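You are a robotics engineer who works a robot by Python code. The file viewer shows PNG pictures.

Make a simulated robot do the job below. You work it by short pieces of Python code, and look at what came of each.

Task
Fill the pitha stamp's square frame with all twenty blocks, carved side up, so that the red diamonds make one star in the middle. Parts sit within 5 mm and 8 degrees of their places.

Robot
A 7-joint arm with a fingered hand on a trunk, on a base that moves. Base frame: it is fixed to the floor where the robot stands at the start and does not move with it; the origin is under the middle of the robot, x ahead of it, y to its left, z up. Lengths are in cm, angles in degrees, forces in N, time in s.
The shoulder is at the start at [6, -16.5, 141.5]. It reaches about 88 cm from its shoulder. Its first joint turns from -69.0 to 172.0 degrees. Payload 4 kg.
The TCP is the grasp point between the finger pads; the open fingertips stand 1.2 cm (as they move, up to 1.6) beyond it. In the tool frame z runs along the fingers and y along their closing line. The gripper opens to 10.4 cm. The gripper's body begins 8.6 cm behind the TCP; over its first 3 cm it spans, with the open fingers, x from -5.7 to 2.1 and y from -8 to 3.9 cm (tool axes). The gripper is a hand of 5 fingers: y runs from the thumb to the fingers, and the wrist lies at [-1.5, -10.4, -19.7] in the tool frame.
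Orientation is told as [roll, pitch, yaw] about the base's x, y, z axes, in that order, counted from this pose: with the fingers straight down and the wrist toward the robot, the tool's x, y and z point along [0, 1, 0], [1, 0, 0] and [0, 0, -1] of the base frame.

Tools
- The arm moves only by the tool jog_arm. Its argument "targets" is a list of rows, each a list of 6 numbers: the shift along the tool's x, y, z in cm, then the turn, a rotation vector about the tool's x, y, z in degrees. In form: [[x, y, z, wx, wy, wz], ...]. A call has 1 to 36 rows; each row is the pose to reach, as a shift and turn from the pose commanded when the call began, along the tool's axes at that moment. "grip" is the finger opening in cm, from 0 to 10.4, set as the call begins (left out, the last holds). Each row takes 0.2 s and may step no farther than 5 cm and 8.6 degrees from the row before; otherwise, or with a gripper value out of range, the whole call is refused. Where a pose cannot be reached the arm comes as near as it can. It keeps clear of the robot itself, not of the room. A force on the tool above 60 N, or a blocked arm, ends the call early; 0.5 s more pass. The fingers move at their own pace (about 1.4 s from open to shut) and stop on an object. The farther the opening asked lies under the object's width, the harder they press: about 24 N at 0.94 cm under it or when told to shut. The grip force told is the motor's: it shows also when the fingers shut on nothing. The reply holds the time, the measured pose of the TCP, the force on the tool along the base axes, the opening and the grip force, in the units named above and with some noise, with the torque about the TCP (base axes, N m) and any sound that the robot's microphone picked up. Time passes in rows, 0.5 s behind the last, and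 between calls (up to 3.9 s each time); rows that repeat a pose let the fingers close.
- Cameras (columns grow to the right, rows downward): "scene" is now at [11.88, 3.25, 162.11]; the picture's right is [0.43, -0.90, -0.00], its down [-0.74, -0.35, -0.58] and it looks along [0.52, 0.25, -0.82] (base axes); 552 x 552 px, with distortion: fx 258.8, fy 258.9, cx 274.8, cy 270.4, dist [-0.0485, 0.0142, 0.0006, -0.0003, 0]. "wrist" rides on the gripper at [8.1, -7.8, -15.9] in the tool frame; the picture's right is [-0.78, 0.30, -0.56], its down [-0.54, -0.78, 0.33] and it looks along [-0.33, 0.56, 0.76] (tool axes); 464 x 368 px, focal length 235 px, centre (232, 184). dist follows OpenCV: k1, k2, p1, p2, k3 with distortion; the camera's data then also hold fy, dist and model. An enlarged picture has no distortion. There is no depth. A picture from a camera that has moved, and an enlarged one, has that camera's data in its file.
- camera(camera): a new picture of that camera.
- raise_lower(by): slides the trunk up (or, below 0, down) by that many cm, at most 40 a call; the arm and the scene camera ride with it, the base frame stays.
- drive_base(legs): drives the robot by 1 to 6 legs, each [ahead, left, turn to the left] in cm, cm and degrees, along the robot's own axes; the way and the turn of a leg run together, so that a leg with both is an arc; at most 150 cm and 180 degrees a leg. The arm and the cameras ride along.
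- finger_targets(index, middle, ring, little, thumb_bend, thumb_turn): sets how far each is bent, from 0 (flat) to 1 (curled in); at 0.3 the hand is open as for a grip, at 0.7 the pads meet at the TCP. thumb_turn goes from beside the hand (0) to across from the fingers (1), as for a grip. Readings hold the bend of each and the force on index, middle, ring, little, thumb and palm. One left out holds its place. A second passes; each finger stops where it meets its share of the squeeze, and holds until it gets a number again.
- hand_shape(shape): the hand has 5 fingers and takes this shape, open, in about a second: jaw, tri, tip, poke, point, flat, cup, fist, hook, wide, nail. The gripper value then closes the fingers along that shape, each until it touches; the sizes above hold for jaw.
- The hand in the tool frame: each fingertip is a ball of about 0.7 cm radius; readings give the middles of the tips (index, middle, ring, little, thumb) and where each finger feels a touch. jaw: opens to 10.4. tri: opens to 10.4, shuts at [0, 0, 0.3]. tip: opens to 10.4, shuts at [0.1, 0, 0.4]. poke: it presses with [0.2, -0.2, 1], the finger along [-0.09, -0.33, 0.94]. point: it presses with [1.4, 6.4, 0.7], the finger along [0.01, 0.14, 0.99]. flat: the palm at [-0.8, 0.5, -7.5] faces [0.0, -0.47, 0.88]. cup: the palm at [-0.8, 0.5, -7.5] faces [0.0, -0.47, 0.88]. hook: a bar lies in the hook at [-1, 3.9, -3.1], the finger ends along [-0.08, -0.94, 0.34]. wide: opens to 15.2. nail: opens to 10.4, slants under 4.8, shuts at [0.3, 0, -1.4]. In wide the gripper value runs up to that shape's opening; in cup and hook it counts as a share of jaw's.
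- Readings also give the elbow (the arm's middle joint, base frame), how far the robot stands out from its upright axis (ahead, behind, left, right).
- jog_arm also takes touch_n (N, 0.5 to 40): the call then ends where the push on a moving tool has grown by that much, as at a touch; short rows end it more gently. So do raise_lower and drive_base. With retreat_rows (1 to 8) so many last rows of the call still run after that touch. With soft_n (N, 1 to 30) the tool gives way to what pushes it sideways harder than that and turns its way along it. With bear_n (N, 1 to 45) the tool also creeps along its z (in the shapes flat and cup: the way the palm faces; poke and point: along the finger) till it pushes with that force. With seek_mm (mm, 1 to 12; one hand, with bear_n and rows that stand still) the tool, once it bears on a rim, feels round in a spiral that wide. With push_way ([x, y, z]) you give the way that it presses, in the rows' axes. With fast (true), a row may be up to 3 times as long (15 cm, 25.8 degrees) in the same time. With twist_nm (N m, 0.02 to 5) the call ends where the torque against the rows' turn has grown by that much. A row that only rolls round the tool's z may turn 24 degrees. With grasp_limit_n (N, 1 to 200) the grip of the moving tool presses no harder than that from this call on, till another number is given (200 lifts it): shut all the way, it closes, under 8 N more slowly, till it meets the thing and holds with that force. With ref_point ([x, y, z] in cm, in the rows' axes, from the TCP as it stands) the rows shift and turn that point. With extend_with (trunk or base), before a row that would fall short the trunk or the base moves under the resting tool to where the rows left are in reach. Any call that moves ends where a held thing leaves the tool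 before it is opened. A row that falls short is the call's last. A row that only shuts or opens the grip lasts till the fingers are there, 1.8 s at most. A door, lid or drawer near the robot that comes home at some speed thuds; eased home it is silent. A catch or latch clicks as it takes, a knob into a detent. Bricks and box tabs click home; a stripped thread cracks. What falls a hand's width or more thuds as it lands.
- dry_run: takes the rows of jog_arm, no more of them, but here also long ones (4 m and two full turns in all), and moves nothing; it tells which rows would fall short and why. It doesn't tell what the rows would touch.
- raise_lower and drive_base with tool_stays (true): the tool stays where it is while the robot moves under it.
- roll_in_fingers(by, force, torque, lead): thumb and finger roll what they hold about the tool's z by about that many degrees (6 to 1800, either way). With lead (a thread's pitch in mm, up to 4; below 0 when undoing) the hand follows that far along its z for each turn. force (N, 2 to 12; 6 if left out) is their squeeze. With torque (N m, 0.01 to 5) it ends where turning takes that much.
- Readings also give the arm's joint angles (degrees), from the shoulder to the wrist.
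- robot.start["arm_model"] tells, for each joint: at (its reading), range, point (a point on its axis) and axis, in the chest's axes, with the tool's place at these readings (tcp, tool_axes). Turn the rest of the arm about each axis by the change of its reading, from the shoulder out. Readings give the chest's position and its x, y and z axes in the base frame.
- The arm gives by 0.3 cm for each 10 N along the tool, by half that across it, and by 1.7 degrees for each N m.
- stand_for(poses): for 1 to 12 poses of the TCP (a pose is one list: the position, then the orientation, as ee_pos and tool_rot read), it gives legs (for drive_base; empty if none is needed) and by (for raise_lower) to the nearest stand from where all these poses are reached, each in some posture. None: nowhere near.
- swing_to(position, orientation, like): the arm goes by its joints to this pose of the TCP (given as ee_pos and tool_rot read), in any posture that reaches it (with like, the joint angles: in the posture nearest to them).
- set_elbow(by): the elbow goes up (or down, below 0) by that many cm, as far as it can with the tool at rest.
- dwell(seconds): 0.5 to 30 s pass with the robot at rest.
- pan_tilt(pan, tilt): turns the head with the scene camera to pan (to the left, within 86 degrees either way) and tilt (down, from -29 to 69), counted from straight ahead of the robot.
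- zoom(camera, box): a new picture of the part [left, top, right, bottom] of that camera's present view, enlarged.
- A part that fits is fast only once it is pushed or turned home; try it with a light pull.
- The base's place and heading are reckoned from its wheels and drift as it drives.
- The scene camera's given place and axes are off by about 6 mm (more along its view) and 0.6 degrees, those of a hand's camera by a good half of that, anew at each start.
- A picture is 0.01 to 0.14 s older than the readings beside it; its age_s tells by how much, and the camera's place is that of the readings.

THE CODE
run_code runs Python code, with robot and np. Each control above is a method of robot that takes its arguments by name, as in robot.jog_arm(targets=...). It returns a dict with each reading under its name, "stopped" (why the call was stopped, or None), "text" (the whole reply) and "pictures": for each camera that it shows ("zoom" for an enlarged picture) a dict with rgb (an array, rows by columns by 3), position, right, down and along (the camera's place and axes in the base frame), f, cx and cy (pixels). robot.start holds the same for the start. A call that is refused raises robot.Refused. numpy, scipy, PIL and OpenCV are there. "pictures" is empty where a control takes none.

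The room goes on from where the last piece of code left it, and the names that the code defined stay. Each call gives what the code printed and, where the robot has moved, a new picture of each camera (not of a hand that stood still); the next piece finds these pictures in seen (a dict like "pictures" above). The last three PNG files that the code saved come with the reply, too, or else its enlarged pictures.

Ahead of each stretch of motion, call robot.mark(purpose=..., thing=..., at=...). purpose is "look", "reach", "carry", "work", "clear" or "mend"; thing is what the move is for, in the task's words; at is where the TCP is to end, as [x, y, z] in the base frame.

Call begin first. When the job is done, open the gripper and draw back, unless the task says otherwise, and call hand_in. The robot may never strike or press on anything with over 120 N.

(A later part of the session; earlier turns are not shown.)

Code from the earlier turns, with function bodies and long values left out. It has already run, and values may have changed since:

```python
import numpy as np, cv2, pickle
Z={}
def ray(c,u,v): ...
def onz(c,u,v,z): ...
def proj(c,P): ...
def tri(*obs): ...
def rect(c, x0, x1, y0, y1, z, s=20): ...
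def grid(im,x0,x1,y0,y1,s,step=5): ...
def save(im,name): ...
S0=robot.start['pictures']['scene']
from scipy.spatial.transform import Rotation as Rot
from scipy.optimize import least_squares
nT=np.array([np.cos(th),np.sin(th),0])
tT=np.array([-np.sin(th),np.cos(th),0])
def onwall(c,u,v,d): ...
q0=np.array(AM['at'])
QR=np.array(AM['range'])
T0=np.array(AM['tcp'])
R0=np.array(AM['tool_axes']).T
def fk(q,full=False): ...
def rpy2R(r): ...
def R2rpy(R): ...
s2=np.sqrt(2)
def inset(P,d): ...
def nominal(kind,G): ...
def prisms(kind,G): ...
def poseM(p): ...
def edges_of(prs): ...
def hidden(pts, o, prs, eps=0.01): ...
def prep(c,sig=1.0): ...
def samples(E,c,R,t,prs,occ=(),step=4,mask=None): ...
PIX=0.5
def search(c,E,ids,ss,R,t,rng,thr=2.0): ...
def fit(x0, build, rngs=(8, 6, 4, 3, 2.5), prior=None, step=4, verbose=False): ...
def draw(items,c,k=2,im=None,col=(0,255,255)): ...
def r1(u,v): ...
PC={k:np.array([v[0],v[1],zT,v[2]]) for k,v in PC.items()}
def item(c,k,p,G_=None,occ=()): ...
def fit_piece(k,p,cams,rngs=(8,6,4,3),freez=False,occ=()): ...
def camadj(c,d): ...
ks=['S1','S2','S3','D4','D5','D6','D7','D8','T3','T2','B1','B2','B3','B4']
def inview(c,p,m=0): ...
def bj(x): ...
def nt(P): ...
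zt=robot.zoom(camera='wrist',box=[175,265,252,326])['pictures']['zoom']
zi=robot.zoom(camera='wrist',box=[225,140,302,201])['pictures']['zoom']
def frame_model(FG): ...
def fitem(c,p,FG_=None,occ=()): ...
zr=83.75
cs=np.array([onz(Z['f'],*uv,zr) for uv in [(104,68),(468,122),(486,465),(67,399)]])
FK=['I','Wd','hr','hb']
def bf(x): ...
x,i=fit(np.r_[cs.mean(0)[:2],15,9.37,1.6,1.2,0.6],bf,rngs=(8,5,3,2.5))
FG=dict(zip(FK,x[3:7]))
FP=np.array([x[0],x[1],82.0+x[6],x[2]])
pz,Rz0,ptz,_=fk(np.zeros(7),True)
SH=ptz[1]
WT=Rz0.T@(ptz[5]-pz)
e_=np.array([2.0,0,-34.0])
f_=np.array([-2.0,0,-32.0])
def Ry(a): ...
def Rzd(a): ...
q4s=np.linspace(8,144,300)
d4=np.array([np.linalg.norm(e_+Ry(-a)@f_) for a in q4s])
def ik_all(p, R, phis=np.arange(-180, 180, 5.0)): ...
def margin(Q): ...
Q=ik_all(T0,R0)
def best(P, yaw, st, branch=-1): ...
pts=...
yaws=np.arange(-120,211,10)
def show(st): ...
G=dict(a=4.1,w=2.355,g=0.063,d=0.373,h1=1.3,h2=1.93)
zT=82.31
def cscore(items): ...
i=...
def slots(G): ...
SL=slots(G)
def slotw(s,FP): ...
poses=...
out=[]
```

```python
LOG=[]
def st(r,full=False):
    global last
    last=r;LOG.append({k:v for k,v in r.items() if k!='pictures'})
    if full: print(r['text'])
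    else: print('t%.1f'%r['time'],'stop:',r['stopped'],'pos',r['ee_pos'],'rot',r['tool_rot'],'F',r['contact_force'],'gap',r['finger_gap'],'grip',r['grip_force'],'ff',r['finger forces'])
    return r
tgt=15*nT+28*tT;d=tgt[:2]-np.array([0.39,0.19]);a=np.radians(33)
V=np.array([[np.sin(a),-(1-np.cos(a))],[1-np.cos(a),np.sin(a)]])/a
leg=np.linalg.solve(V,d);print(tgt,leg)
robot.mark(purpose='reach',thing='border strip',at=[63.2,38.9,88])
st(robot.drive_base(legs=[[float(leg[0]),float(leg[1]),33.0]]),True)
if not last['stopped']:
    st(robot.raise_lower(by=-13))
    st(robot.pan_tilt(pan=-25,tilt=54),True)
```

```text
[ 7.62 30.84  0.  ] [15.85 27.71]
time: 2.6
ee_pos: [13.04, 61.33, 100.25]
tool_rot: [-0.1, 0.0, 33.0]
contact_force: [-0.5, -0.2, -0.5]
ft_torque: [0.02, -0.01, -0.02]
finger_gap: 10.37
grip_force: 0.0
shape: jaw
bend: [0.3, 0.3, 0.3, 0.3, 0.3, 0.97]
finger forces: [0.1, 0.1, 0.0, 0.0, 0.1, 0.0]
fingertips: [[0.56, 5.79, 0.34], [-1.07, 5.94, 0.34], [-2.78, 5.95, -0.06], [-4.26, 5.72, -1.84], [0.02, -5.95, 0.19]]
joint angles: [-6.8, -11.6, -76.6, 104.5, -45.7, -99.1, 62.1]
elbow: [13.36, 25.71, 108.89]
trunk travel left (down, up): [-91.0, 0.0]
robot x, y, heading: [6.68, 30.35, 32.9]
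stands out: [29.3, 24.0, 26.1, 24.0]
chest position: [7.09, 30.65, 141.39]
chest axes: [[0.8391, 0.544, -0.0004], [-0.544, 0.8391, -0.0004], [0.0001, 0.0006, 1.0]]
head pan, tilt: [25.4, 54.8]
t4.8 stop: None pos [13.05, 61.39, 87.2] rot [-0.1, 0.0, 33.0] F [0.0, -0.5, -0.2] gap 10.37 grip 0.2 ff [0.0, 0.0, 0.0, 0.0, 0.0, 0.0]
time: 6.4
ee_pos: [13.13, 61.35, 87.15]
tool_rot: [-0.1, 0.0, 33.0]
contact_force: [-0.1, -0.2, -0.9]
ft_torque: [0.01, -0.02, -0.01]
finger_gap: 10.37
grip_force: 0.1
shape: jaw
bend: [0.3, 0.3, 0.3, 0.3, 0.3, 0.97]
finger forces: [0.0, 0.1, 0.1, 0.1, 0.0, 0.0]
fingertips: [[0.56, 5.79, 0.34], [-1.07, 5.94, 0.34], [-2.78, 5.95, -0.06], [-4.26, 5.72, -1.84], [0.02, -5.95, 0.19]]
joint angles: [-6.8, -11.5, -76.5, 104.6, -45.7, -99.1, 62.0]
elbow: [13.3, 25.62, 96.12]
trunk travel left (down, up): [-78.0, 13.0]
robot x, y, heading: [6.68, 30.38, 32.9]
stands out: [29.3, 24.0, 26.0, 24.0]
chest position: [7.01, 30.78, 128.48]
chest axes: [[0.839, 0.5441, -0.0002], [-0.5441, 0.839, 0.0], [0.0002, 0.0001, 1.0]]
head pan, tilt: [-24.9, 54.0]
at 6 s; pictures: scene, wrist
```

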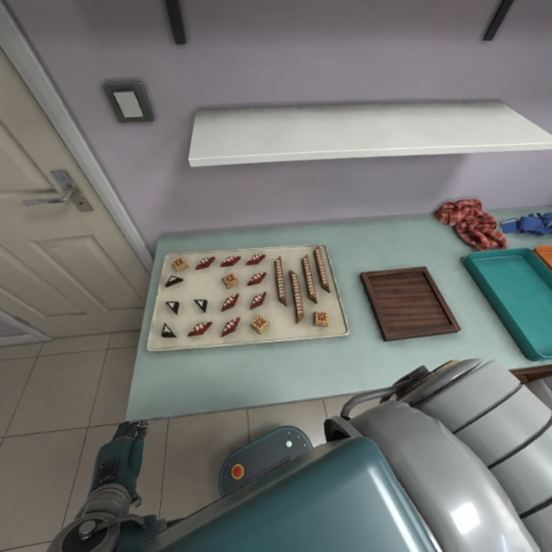

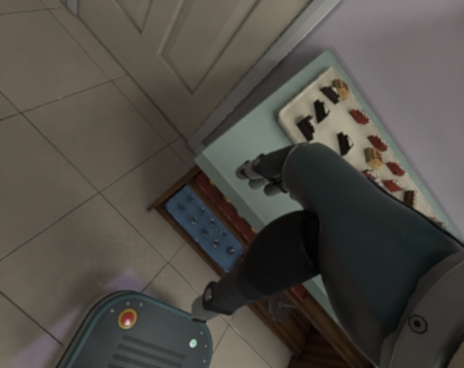

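```python
def zoom_at(cam,c,P,half=None,k=6):
    uv=proj(c,P).mean(0);H,W=c['rgb'].shape[:2];w=W/k/2;h=H/k/2
    u=float(np.clip(uv[0],w,W-w));v=float(np.clip(uv[1],h,H-h))
    return robot.zoom(camera=cam,box=[u-w,v-h,u+w,v+h])['pictures']['zoom']
def grads(c):
    if '_g' not in c:
        F=cv2.GaussianBlur(prep(c),(0,0),0.6);gx=cv2.Sobel(F,cv2.CV_32F,1,0)/8;gy=cv2.Sobel(F,cv2.CV_32F,0,1)/8
        c['_g']=np.dstack([(gx*gx).sum(2),(gx*gy).sum(2),(gy*gy).sum(2)])
    return c['_g']
def coarse(mk,p,cams,rxy=0.6,dxy=0.05,ryaw=4,dyaw=1,cap=8,step=5):
    g=np.arange(-rxy,rxy+1e-6,dxy);DX,DY=np.meshgrid(g,g);D=np.c_[DX.ravel(),DY.ravel()];bs=(-1,None)
    for da in np.arange(-ryaw,ryaw+1e-6,dyaw):
        q=np.array(p,float);q[3]+=da;tot=0;n=0
        for c in cams:
            it=mk(c,q);_,prs,R,t,occ=it[:5];E=it[5] if len(it)>5 else edges_of(prs)
            ids,ss=samples(E,c,R,t,prs,occ,step)
            if len(ids)<5: continue
            pw=(E[ids,0]*(1-ss[:,None])+E[ids,1]*ss[:,None])@R.T+t;dv=(E[ids,1]-E[ids,0])@R.T;dv/=np.linalg.norm(dv,axis=1)[:,None]
            uv=proj(c,pw);tg=proj(c,pw+0.01*dv)-uv;tg/=np.linalg.norm(tg,axis=1)[:,None]
            jx=(proj(c,pw+[.1,0,0])-uv)/.1;jy=(proj(c,pw+[0,.1,0])-uv)/.1
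            U=(uv[None]+D[:,0,None,None]*jx[None]+D[:,1,None,None]*jy[None]-PIX).astype(np.float32)
            T=cv2.remap(grads(c),U[...,0],U[...,1],cv2.INTER_LINEAR)
            nx,ny=-tg[:,1],tg[:,0]
            sn=np.sqrt(np.maximum(T[...,0]*nx*nx+2*T[...,1]*nx*ny+T[...,2]*ny*ny,0));stg=np.sqrt(np.maximum(T[...,0]*ny*ny-2*T[...,1]*nx*ny+T[...,2]*nx*nx,0))
            tot=tot+np.clip(sn-1.5*stg,0,cap).sum(1);n+=len(ids)
        if n==0: continue
        j=np.argmax(tot)
        if tot[j]/n>bs[0]: q[:2]+=D[j];bs=(tot[j]/n,q)
    return bs[1],bs[0]
S1=seen['scene']
ZS=[zoom_at('scene',S1,np.array([PC[k][:3] for k in kk])) for kk in (['S4','T4','D7','D2'],['D2','D7','B1'],['B1','B4','S1'])]
zf=zoom_at('scene',S1,FP[:3],k=5)
PC0={k:v.copy() for k,v in PC.items()};FP0=FP.copy()
for k in PC:
    cams=[c for c in ZS if inview(c,PC[k],-10)]
    q,s=coarse(lambda c,p:item(c,k,p),PC0[k],cams,rxy=1.5,dxy=0.07,ryaw=2)
    PC[k],i=fit_piece(k,q,cams,rngs=(3,2.5));print(k,PC[k],PC[k]-PC0[k],round(s,1),round(i['inl'],2))
q,s=coarse(fitem,FP0,[zf],rxy=1.5,dxy=0.07,ryaw=1.5,dyaw=0.3)
x,i=fit(q,lambda x:[fitem(zf,x)],rngs=(3,2.5));print(q,x,i['inl'])
save(draw([fitem(zf,x)],zf),'r2.png')
save(draw([item(ZS[2],k,p) for k,p in PC.items()],ZS[2]),'r1.png')
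```

```text
S1 [51.81 26.11 82.31  4.6 ] [0.   0.47 0.   0.04] 6.0 0.88
S2 [47.78 42.72 82.31 57.08] [0.06 0.38 0.   0.02] 6.1 0.63
S3 [60.73 54.17 82.31 43.35] [ 0.11  0.26  0.   -0.2 ] 5.1 0.81
S4 [64.55 71.93 82.31 49.7 ] [ 0.25  0.16  0.   -0.36] 5.2 0.7
D1 [ 69.96  47.97  82.31 -50.95] [0.01 0.22 0.   0.06] 5.8 0.73
D2 [ 68.14  55.94  82.31 -51.92] [ 0.05  0.18  0.   -0.27] 5.6 0.79
D3 [ 66.35  63.92  82.31 -41.58] [0.13 0.12 0.   0.12] 5.5 0.84
D4 [ 62.56  46.25  82.31 -43.76] [ 0.02  0.27  0.   -0.59] 5.9 0.68
D5 [ 55.2   44.49  82.31 -30.56] [ 0.07  0.29  0.   -0.21] 6.1 0.77
D6 [ 53.39  52.45  82.31 -31.07] [0.13 0.24 0.   0.38] 6.0 0.77
D7 [ 45.98  50.54  82.31 -31.56] [0.14 0.28 0.   0.2 ] 6.1 0.74
D8 [ 44.17  58.7   82.31 -48.3 ] [ 0.19  0.23  0.   -0.1 ] 5.9 0.75
T1 [58.26 71.76 82.31 36.72] [ 0.2   0.05  0.   -0.43] 6.3 0.9
T2 [ 49.72  68.43  82.31 -35.87] [ 0.22  0.11  0.   -0.33] 6.2 0.78
T3 [ 51.54  60.44  82.31 -37.18] [ 0.14  0.17  0.   -0.09] 6.3 0.87
T4 [ 42.02  67.2   82.31 143.43] [ 0.25  0.14  0.   -0.2 ] 6.4 0.89
B1 [ 63.32  39.25  82.31 103.22] [ 0.06  0.4   0.   -0.38] 6.7 0.88
B2 [ 58.6   33.58  82.31 -76.81] [ 0.02  0.46  0.   -0.22] 6.3 0.84
B3 [ 65.29  30.57  82.31 103.25] [-0.1   0.42  0.    0.15] 6.7 0.9
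B4 [ 69.68  26.85  82.31 102.15] [-0.52  0.33  0.   -1.18] 6.2 0.66
[61.01  1.37 82.96 14.41] [61.28  1.03 82.56 14.73] 0.9503916449086162
at 6 s; pictures: r2.png, r1.png
```

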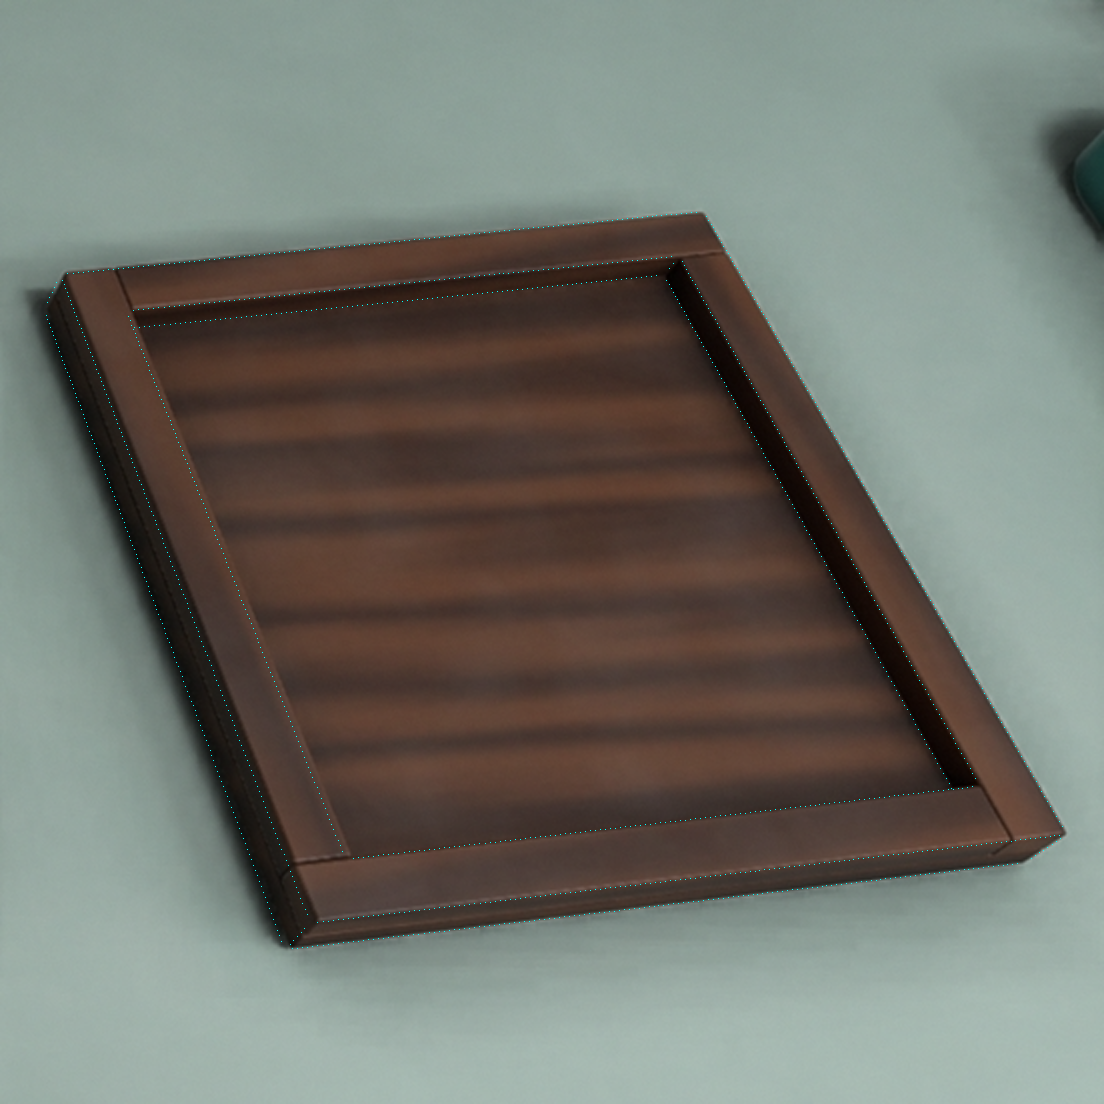

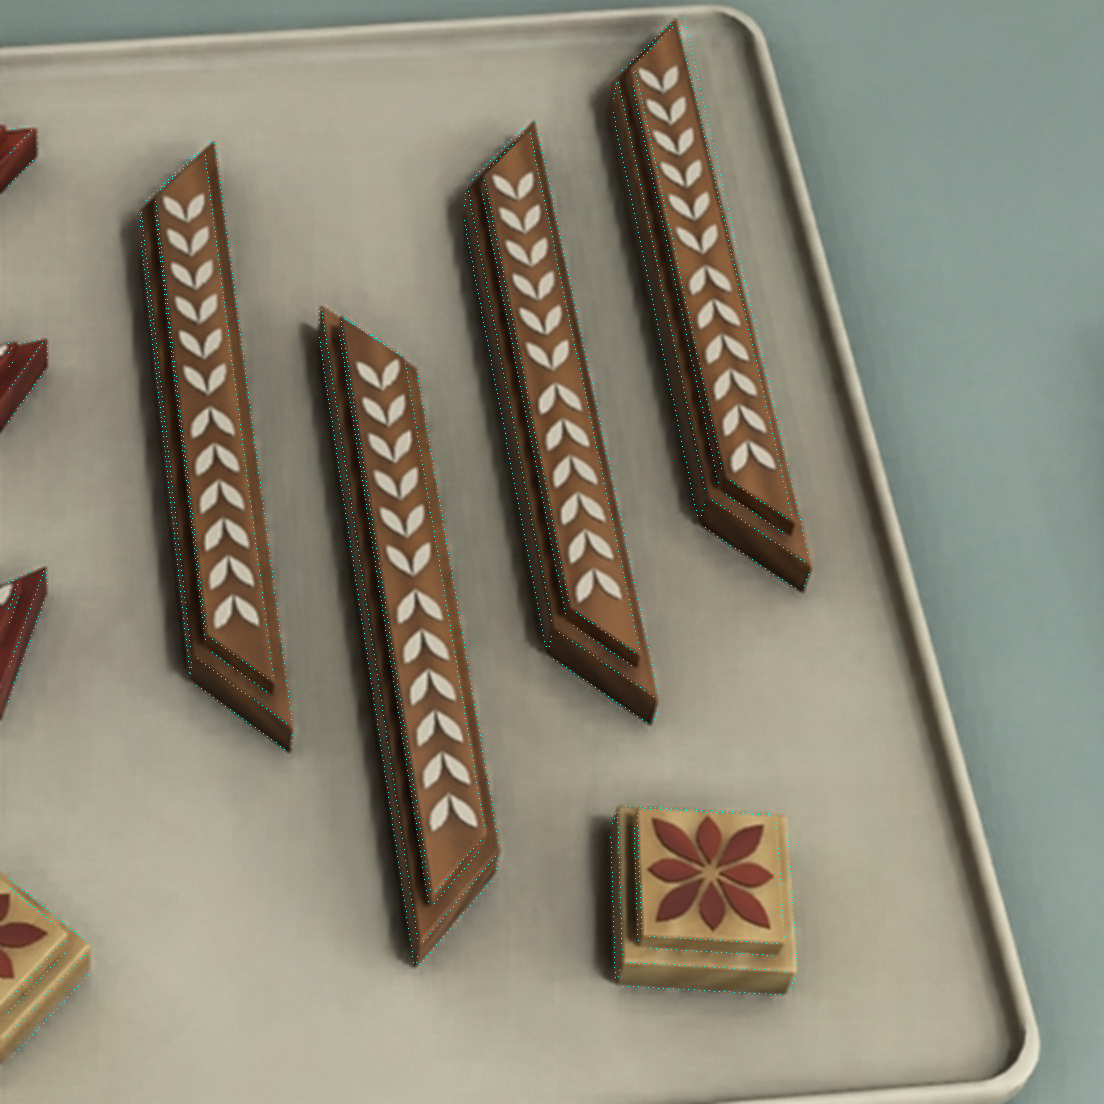

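```python
FP=x.copy()
CMD=[np.array(last['ee_pos'],float),rpy2R(last['tool_rot'])]
def sync(): 
    CMD[0]=np.array(last['ee_pos'],float);CMD[1]=rpy2R(last['tool_rot'])
def cyaw(): return R2rpy(CMD[1])[2]
def rows_of(poses):
    p0,Rc=CMD
    return [[float(v) for v in np.r_[Rc.T@(p-p0),Rot.from_matrix(Rc.T@R).as_rotvec(degrees=True)]] for p,R in poses]
def run(poses,**kw):
    r=robot.jog_arm(targets=rows_of(poses),**kw);st(r)
    if r['stopped']: sync()
    else: CMD[0]=np.array(poses[-1][0],float);CMD[1]=poses[-1][1]
    return r
def arc(p0,y0,p1,y1,h0=3,h1=3,vmax=4.3,wmax=8.0):
    p0=np.array(p0,float);p1=np.array(p1,float)
    for n in range(3,37):
        u=np.arange(0,n+1)/n;s=3*u**2-2*u**3
        P=p0+(p1-p0)*s[:,None];P[:,2]+=3*u*(1-u)**2*h0+3*u**2*(1-u)*h1
        Y=y0+(y1-y0)*s
        if np.linalg.norm(np.diff(P,axis=0),axis=1).max()<=vmax and np.abs(np.diff(Y)).max()<=wmax: break
    return [(P[i],rpy2R([0,0,Y[i]])) for i in range(1,n+1)]
def line(p0,p1,R,step=0.8,R0_=None):
    p0=np.array(p0,float);p1=np.array(p1,float);n=max(1,int(np.ceil(np.linalg.norm(p1-p0)/step)))
    if R0_ is None: return [(p0+(p1-p0)*(i+1)/n,R) for i in range(n)]
    rv=Rot.from_matrix(R0_.T@R).as_rotvec()
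    return [(p0+(p1-p0)*(i+1)/n,R0_@Rot.from_rotvec(rv*(i+1)/n).as_matrix()) for i in range(n)]
def dry(poses):
    r=robot.dry_run(targets=rows_of(poses));print('dry:',r['text']);return r
tg=np.r_[PC['B1'][:2],88.5]
ps=arc(CMD[0],cyaw(),tg,103.2,5,4);print(len(ps));r=dry(ps);print(r.keys())
```

```text
20
dry: every row is in reach
fingertips at the last pose, as now bent (base frame): [[61.3, 44.7, 88.2], [62.9, 45.2, 88.1], [64.6, 45.6, 88.5], [66.1, 45.7, 90.4], [64.6, 33.5, 88.2]]
dict_keys(['stopped', 'text', 'every row is in reach', 'fingertips at the last pose, as now bent (base frame)', 'pictures'])
at 6 s; pictures: scene, wrist
```

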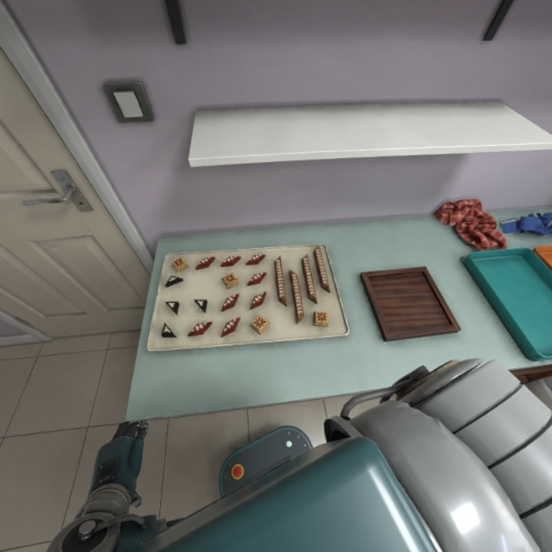

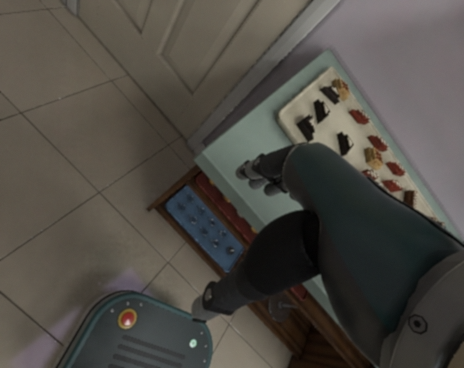

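```python
VIEWS=[]
W=seen['wrist']
v=[zoom_at('wrist',W,np.array([PC[k][:3] for k in ['T4','T1','T3','S4']]),k=4)]
VIEWS.append(dict(name='stand',cams=v))
for j in range(3):
    r=robot.camera(camera='wrist');c=r['pictures']['wrist'];print(c['position'],c['along'].tolist(),c['right'].tolist(),list(r.keys()))
robot.mark(purpose='reach',thing='border strip',at=[float(v) for v in tg])
st(robot.hand_shape(shape='tri'),True)
run(ps,grip=3.0);print(last['text'])
```

```text
[  2.05  63.92 102.99] [0.6485, 0.0215, -0.7609] [0.6705, -0.4892, 0.5578] ['stopped', 'text', 'taken', 'pictures']
[  2.05  63.92 102.99] [0.6485, 0.0215, -0.7609] [0.6705, -0.4892, 0.5578] ['stopped', 'text', 'taken', 'pictures']
[  2.05  63.92 102.99] [0.6485, 0.0215, -0.7609] [0.6705, -0.4892, 0.5578] ['stopped', 'text', 'taken', 'pictures']
time: 7.3
ee_pos: [13.12, 61.35, 87.15]
tool_rot: [-0.1, 0.0, 33.0]
contact_force: [-0.5, -1.0, -0.1]
ft_torque: [-0.01, -0.02, 0.02]
finger_gap: 10.18
grip_force: 0.1
shape: tri
bend: [0.31, 0.3, 0.93, 0.92, 0.3, 0.97]
finger forces: [0.1, 0.0, 0.0, 0.0, 0.0, 0.0]
fingertips: [[0.8, 5.81, 0.25], [-0.9, 5.9, 0.4], [-2.53, -0.72, -5.18], [-3.6, -0.93, -5.44], [0.02, -5.95, 0.19]]
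joint angles: [-6.8, -11.5, -76.5, 104.6, -45.7, -99.1, 62.0]
elbow: [13.33, 25.88, 95.92]
trunk travel left (down, up): [-78.0, 13.0]
robot x, y, heading: [6.68, 30.38, 32.9]
stands out: [29.3, 24.0, 26.0, 24.0]
chest position: [7.01, 30.78, 128.48]
chest axes: [[0.839, 0.5441, -0.0002], [-0.5441, 0.839, 0.0], [0.0002, 0.0001, 1.0]]
head pan, tilt: [-24.9, 54.0]
t12.5 stop: None pos [63.29, 39.31, 88.41] rot [0.3, -0.2, 103.0] F [0.3, -0.1, -0.5] gap 2.92 grip 0.0 ff [0.0, 0.0, 0.1, 0.0, 0.1, 0.0]
time: 12.5
ee_pos: [63.29, 39.31, 88.41]
tool_rot: [0.3, -0.2, 103.0]
contact_force: [0.3, -0.1, -0.5]
ft_torque: [0.01, -0.03, -0.01]
finger_gap: 2.92
grip_force: 0.0
shape: tri
bend: [0.58, 0.58, 0.95, 0.96, 0.59, 1.0]
finger forces: [0.0, 0.0, 0.1, 0.0, 0.1, 0.0]
fingertips: [[0.92, 2.19, 0.41], [-0.82, 2.22, 0.42], [-2.57, -0.74, -5.49], [-3.71, -0.81, -6.2], [0.03, -2.32, 0.32]]
joint angles: [33.6, 53.7, -42.3, 86.7, 91.4, -63.4, -57.9]
elbow: [46.66, 5.07, 111.53]
joints allow a turn about the tool's z of: [280.0, -130.0]
trunk travel left (down, up): [-78.0, 13.0]
robot x, y, heading: [6.68, 30.38, 32.9]
stands out: [58.4, 24.0, 24.0, 51.1]
chest position: [7.59, 30.51, 128.41]
chest axes: [[0.839, 0.5441, -0.0022], [-0.5441, 0.839, 0.0033], [0.0036, -0.0016, 1.0]]
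head pan, tilt: [-24.9, 54.0]
at 13 s; pictures: scene, wrist, 029_zoom.png
```

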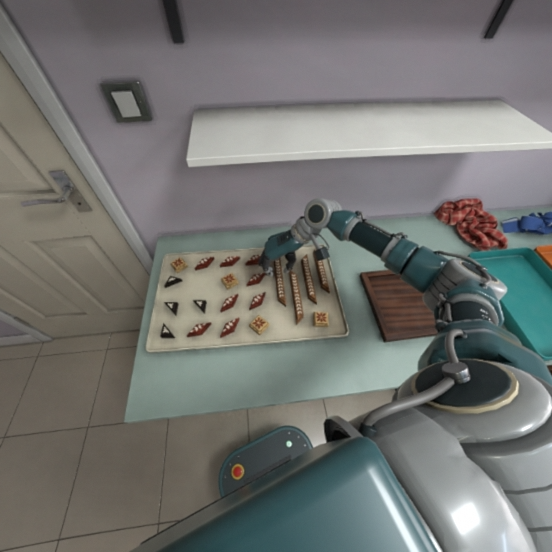

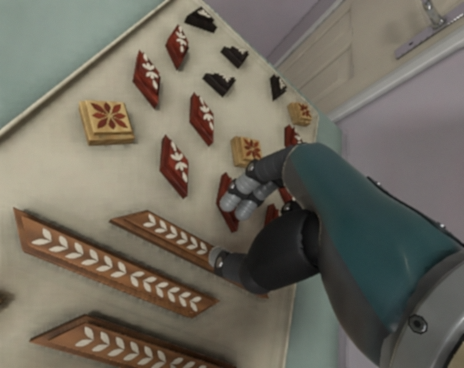

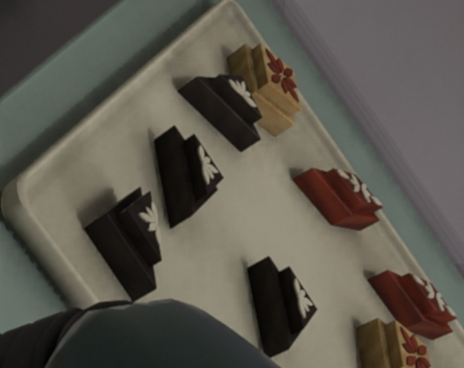

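```python
CAMT=dict(position=np.array([8.1,-7.8,-15.9]),right=np.array([-0.78,0.30,-0.56]),down=np.array([-0.54,-0.78,0.33]),along=np.array([-0.33,0.56,0.76]),f=235.4,cx=232.,cy=184.)
def toolpose(r=None):
    r=r or last;return np.array(r['ee_pos'],float),rpy2R(r['tool_rot'])
W=seen['wrist'];p_,R_=toolpose()
for n in ('right','down','along'): CAMT[n]=R_.T@W[n]
CAMT['position']=R_.T@(W['position']-p_);print(CAMT)
def handmask(c,r=None):
    r=r or last;tips=np.array(r['fingertips']);k=c['f']/235.4
    T=lambda p:tuple(int(round(v)) for v in ((np.array(p,float)-[232,184])*k+[c['cx'],c['cy']]))
    m=np.zeros(c['rgb'].shape[:2],np.uint8)
    cv2.fillPoly(m,[np.array([T(p) for p in [(288,141),(326,141),(362,170),(470,234),(470,372),(372,372),(338,322),(314,277),(290,282),(268,250),(280,205),(276,185)]])],1)
    def cap(a,ra,b,rb):
        for s in np.linspace(0,1,12): cv2.circle(m,T(np.array(a)*(1-s)+np.array(b)*s),int((ra*(1-s)+rb*s)*k),1,-1)
    uv=proj(CAMT,tips);dep=(tips-CAMT['position'])@CAMT['along'];rp=0.78*235.4/dep
    tj=proj(CAMT,tips[4]+[0,-1.0,-2.2])[0];cap(uv[4],rp[4]+1,tj,15);cap(tj,15,(292,243),38)
    for j,b in ((0,(290,162)),(1,(285,180))):
        if tips[j][2]>-2:
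            mj=proj(CAMT,tips[j]+[0.1,1.4,-2.2])[0];cap(uv[j],rp[j],mj,12);cap(mj,12,b,18)
    c['_mask']=m>0;return c
def wz(box): 
    return handmask(robot.zoom(camera='wrist',box=[float(v) for v in box])['pictures']['zoom'])
def wtiles(boxes): return [wz(b) for b in boxes]
v=wtiles([[0,190,155,313],[100,190,255,313],[20,245,175,368],[70,80,225,203],[125,0,280,123],[180,60,335,183]])
VIEWS.append(dict(name='hovB1',cams=v,r=last))
W=handmask(W);im=draw([item(W,k,p) for k,p in PC.items()],W,k=2)
cn,_=cv2.findContours(cv2.resize(W['_mask'].astype(np.uint8),None,fx=2,fy=2),cv2.RETR_LIST,cv2.CHAIN_APPROX_NONE);cv2.drawContours(im,cn,-1,(255,0,255),1)
save(im,'r1.png')
zz=wz([190,160,300,290]);save(cv2.resize(zz['rgb'],None,fx=2,fy=2,interpolation=cv2.INTER_CUBIC),'r2.png')
zs=zoom_at('scene',seen['scene'],np.array(last['ee_pos'])+[0,0,2]);save(cv2.resize(zs['rgb'],None,fx=2,fy=2,interpolation=cv2.INTER_CUBIC),'r3.png')
```

```text
{'position': array([  8.23,  -7.83, -15.84]), 'right': array([-0.77,  0.3 , -0.56]), 'down': array([-0.54, -0.78,  0.33]), 'along': array([-0.34,  0.56,  0.76]), 'f': 235.4, 'cx': 232.0, 'cy': 184.0}
at 13 s; pictures: r1.png, r2.png, r3.png
```

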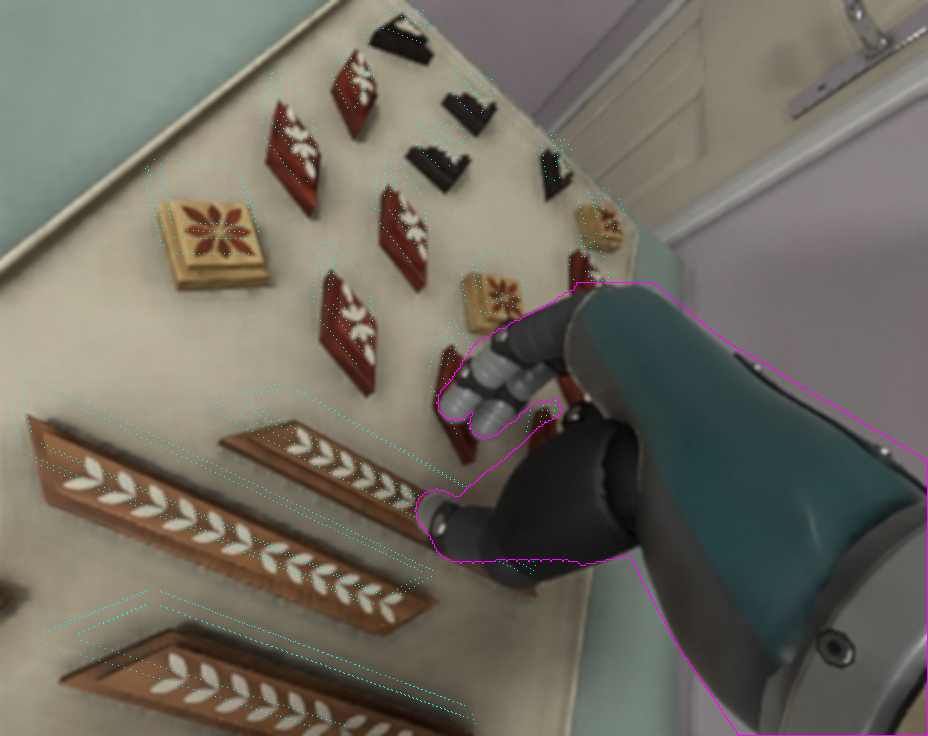

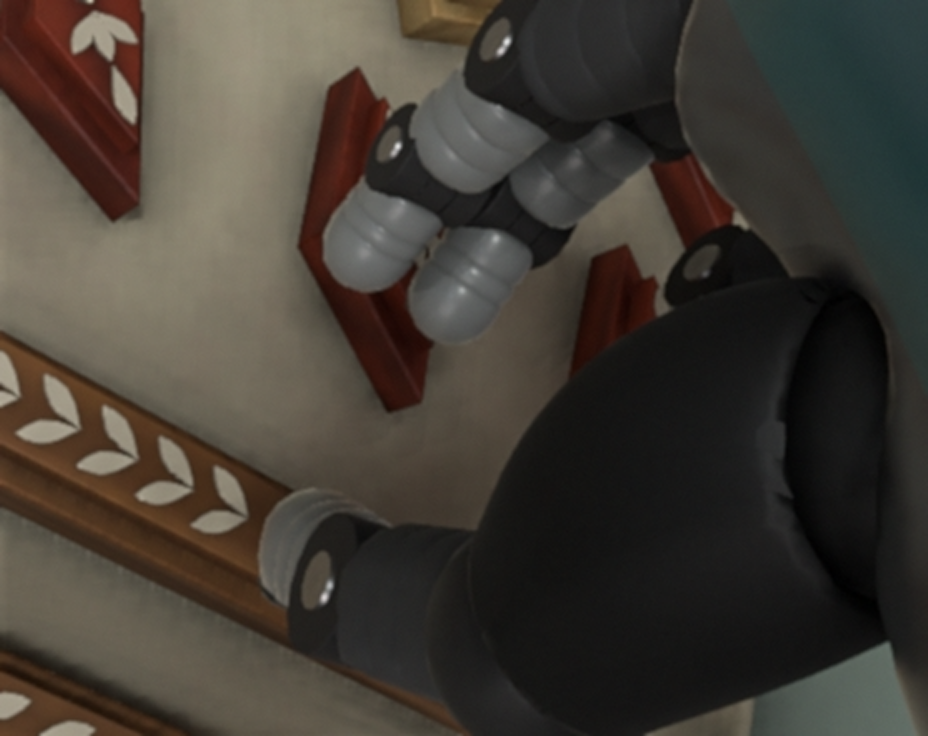

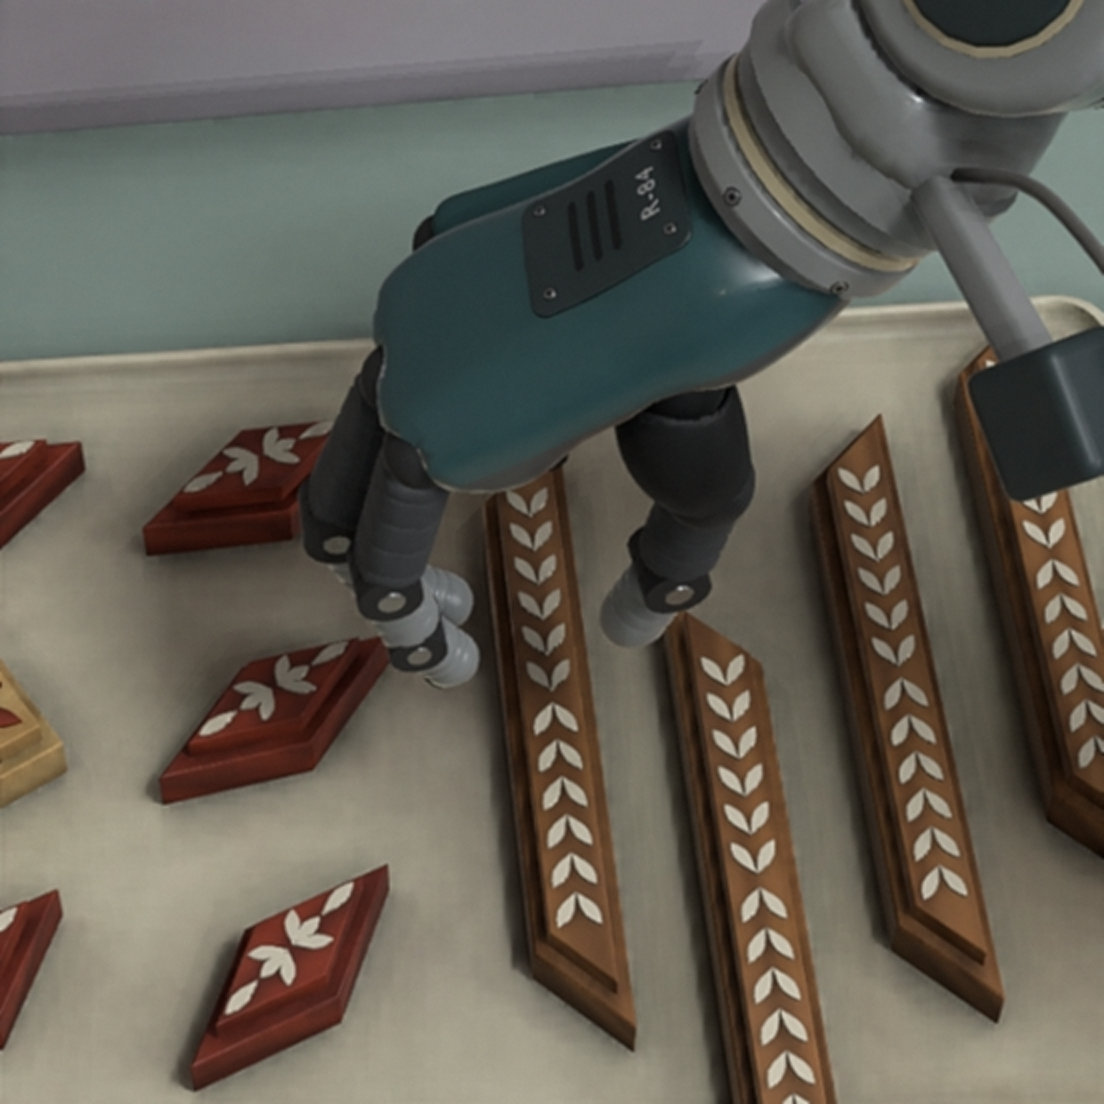

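```python
def topc(k): return np.r_[PC[k][:2],PC[k][2]+G['h2']]
obs={'S2':(217,232),'S3':(505,299),'S4':(606,228),'D5':(355,322),'D7':(303,145),'D6':(412,228),'B2':(246,546)}
def rs(d):
    c=camadj(W,d);return np.r_[np.concatenate([proj(c,topc(k))[0]-np.array(v)/2 for k,v in obs.items()]),d[3:]/1.0]
s=least_squares(rs,np.zeros(6));print(s.x,s.fun);d0=s.x
def camadj(c,d):
    prep(c);grads(c);c2=dict(c);R=Rot.from_rotvec(np.radians(d[3:6])).as_matrix()
    c2['position']=c['position']+d[:3]
    for n in('right','down','along'): c2[n]=R@c[n]
    return c2
V=VIEWS[1]['cams']
def allocc(k,P=None,near=7):
    P=P or PC;out=[]
    for j,p in P.items():
        if j!=k and np.linalg.norm(p[:2]-P[k][:2])<(near if 'B' not in (j[0],k[0]) else near+8): out.append((prisms(j[0],G),)+poseM(p))
    return out
kk=['S2','S3','D5','D6','D7','D8','T3','B1','B2','B3']
OC={k:allocc(k) for k in PC}
def bv(d): return [item(camadj(c,d),k,PC[k],occ=OC[k]) for c in V for k in kk if inview(camadj(c,d0),PC[k],100)]
d1,i=fit(d0,bv,rngs=(10,7,5,3),step=6);print(d1,i['n'],i['med'],i['inl'])
ims=[draw([item(camadj(c,d1),k,PC[k],occ=OC[k]) for k in PC],camadj(c,d1),k=1.5) for c in V]
save(np.vstack([np.hstack(ims[:2]),np.hstack(ims[2:4])]),'r1.png')
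```

```text
[-1.19  0.49  0.84  0.51 -0.21  0.51] [-0.62 -0.93 -1.16  1.02  1.64 -0.    0.05  0.6  -1.04 -0.29  0.    0.72  1.18 -0.51  0.51 -0.21  0.51]
[-1.7   0.66  0.88  0.02 -0.57 -0.48] 3161 0.522909954563383 0.7519772223979754
at 13 s; pictures: r1.png
```

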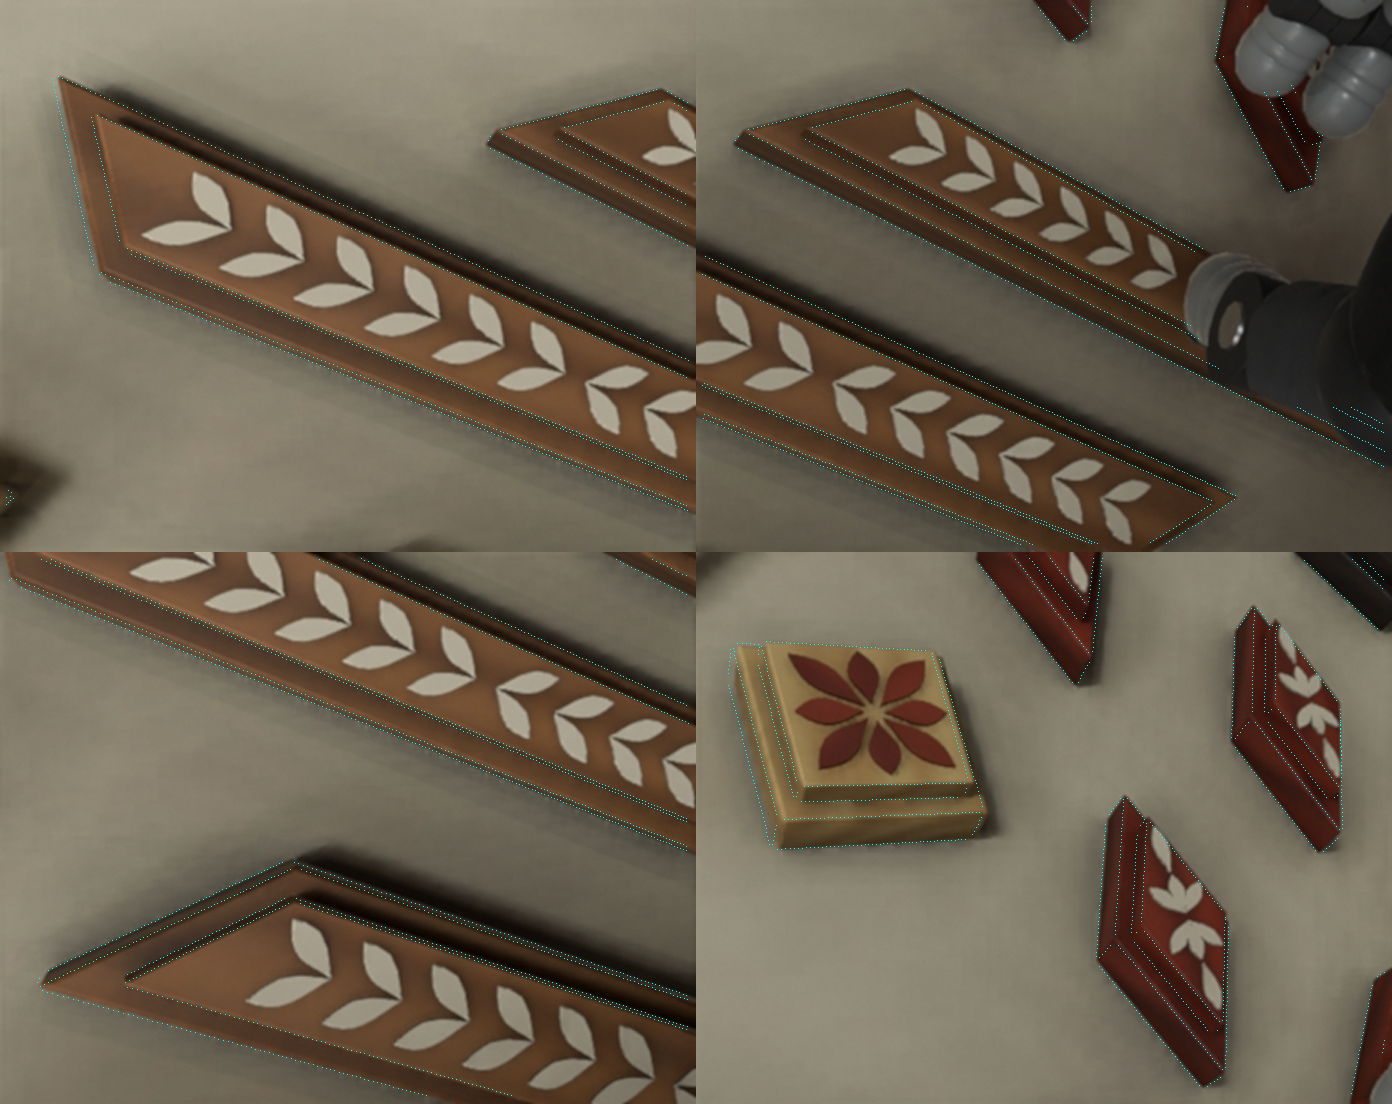

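```python
def tipsw(r=None):
    r=r or last;p,R=toolpose(r);return np.array(r['fingertips'])@R.T+p
def fit_ball(c,uv0,rad,a0,a1,rng=6):
    F=prep(c);uv=np.array(uv0,float)
    for rg in (rng,4,2.5):
        an=np.radians(np.linspace(a0,a1,40));nr=np.c_[np.cos(an),np.sin(an)];k=np.arange(-rg,rg+.01,0.25)
        q=uv+nr[:,None]*(rad+k)[None,:,None]-PIX
        pr=cv2.remap(F,q[...,0].astype(np.float32),q[...,1].astype(np.float32),cv2.INTER_LINEAR)
        g=np.linalg.norm(pr[:,4:]-pr[:,:-4],axis=2);j=g.argmax(1);pts=uv+nr*(rad+k[2:-2][j])[:,None];w=np.sqrt(np.minimum(g.max(1),12)/12)
        s=least_squares(lambda x:(np.linalg.norm(pts-x,axis=1)-rad)*w,uv,loss='cauchy',f_scale=0.7);uv=s.x
    return uv,np.median(np.abs(s.fun))
TW=tipsw();W=seen['wrist'];S2_=seen['scene']
zw=zoom_at('wrist',W,TW[[0,1]]);zw2=zoom_at('wrist',W,TW[[4]])
ims=[]
for c in (zw,zw2,zs):
    im=cv2.resize(c['rgb'],None,fx=2,fy=2,interpolation=cv2.INTER_CUBIC)
    for j in (0,1,4):
        uv=proj(c,TW[j])[0];rad=0.7*c['f']/((TW[j]-c['position'])@c['along']);print(j,uv,rad)
        cv2.circle(im,tuple(int(v) for v in uv*2),int(rad*2),(0,255,255),1)
    ims.append(im)
save(np.hstack(ims[:2]),'r1.png');save(cv2.resize(ims[2][450:800,300:800],None,fx=2,fy=2),'r2.png')
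```

```text
0 [186.28 154.84] 48.4332552520206
1 [277.94 213.13] 47.02838781622391
4 [135.77 475.61] 54.52191901135082
0 [ 282.47 -136.74] 48.44355581672754
1 [374.15 -78.43] 47.038389600106576
4 [231.95 184.1 ] 54.53351448540683
0 [231.81 324.7 ] 14.496561654850094
1 [228.36 296.02] 14.299712973590756
4 [322.59 302.32] 14.36500065502976
at 13 s; pictures: r1.png, r2.png
```

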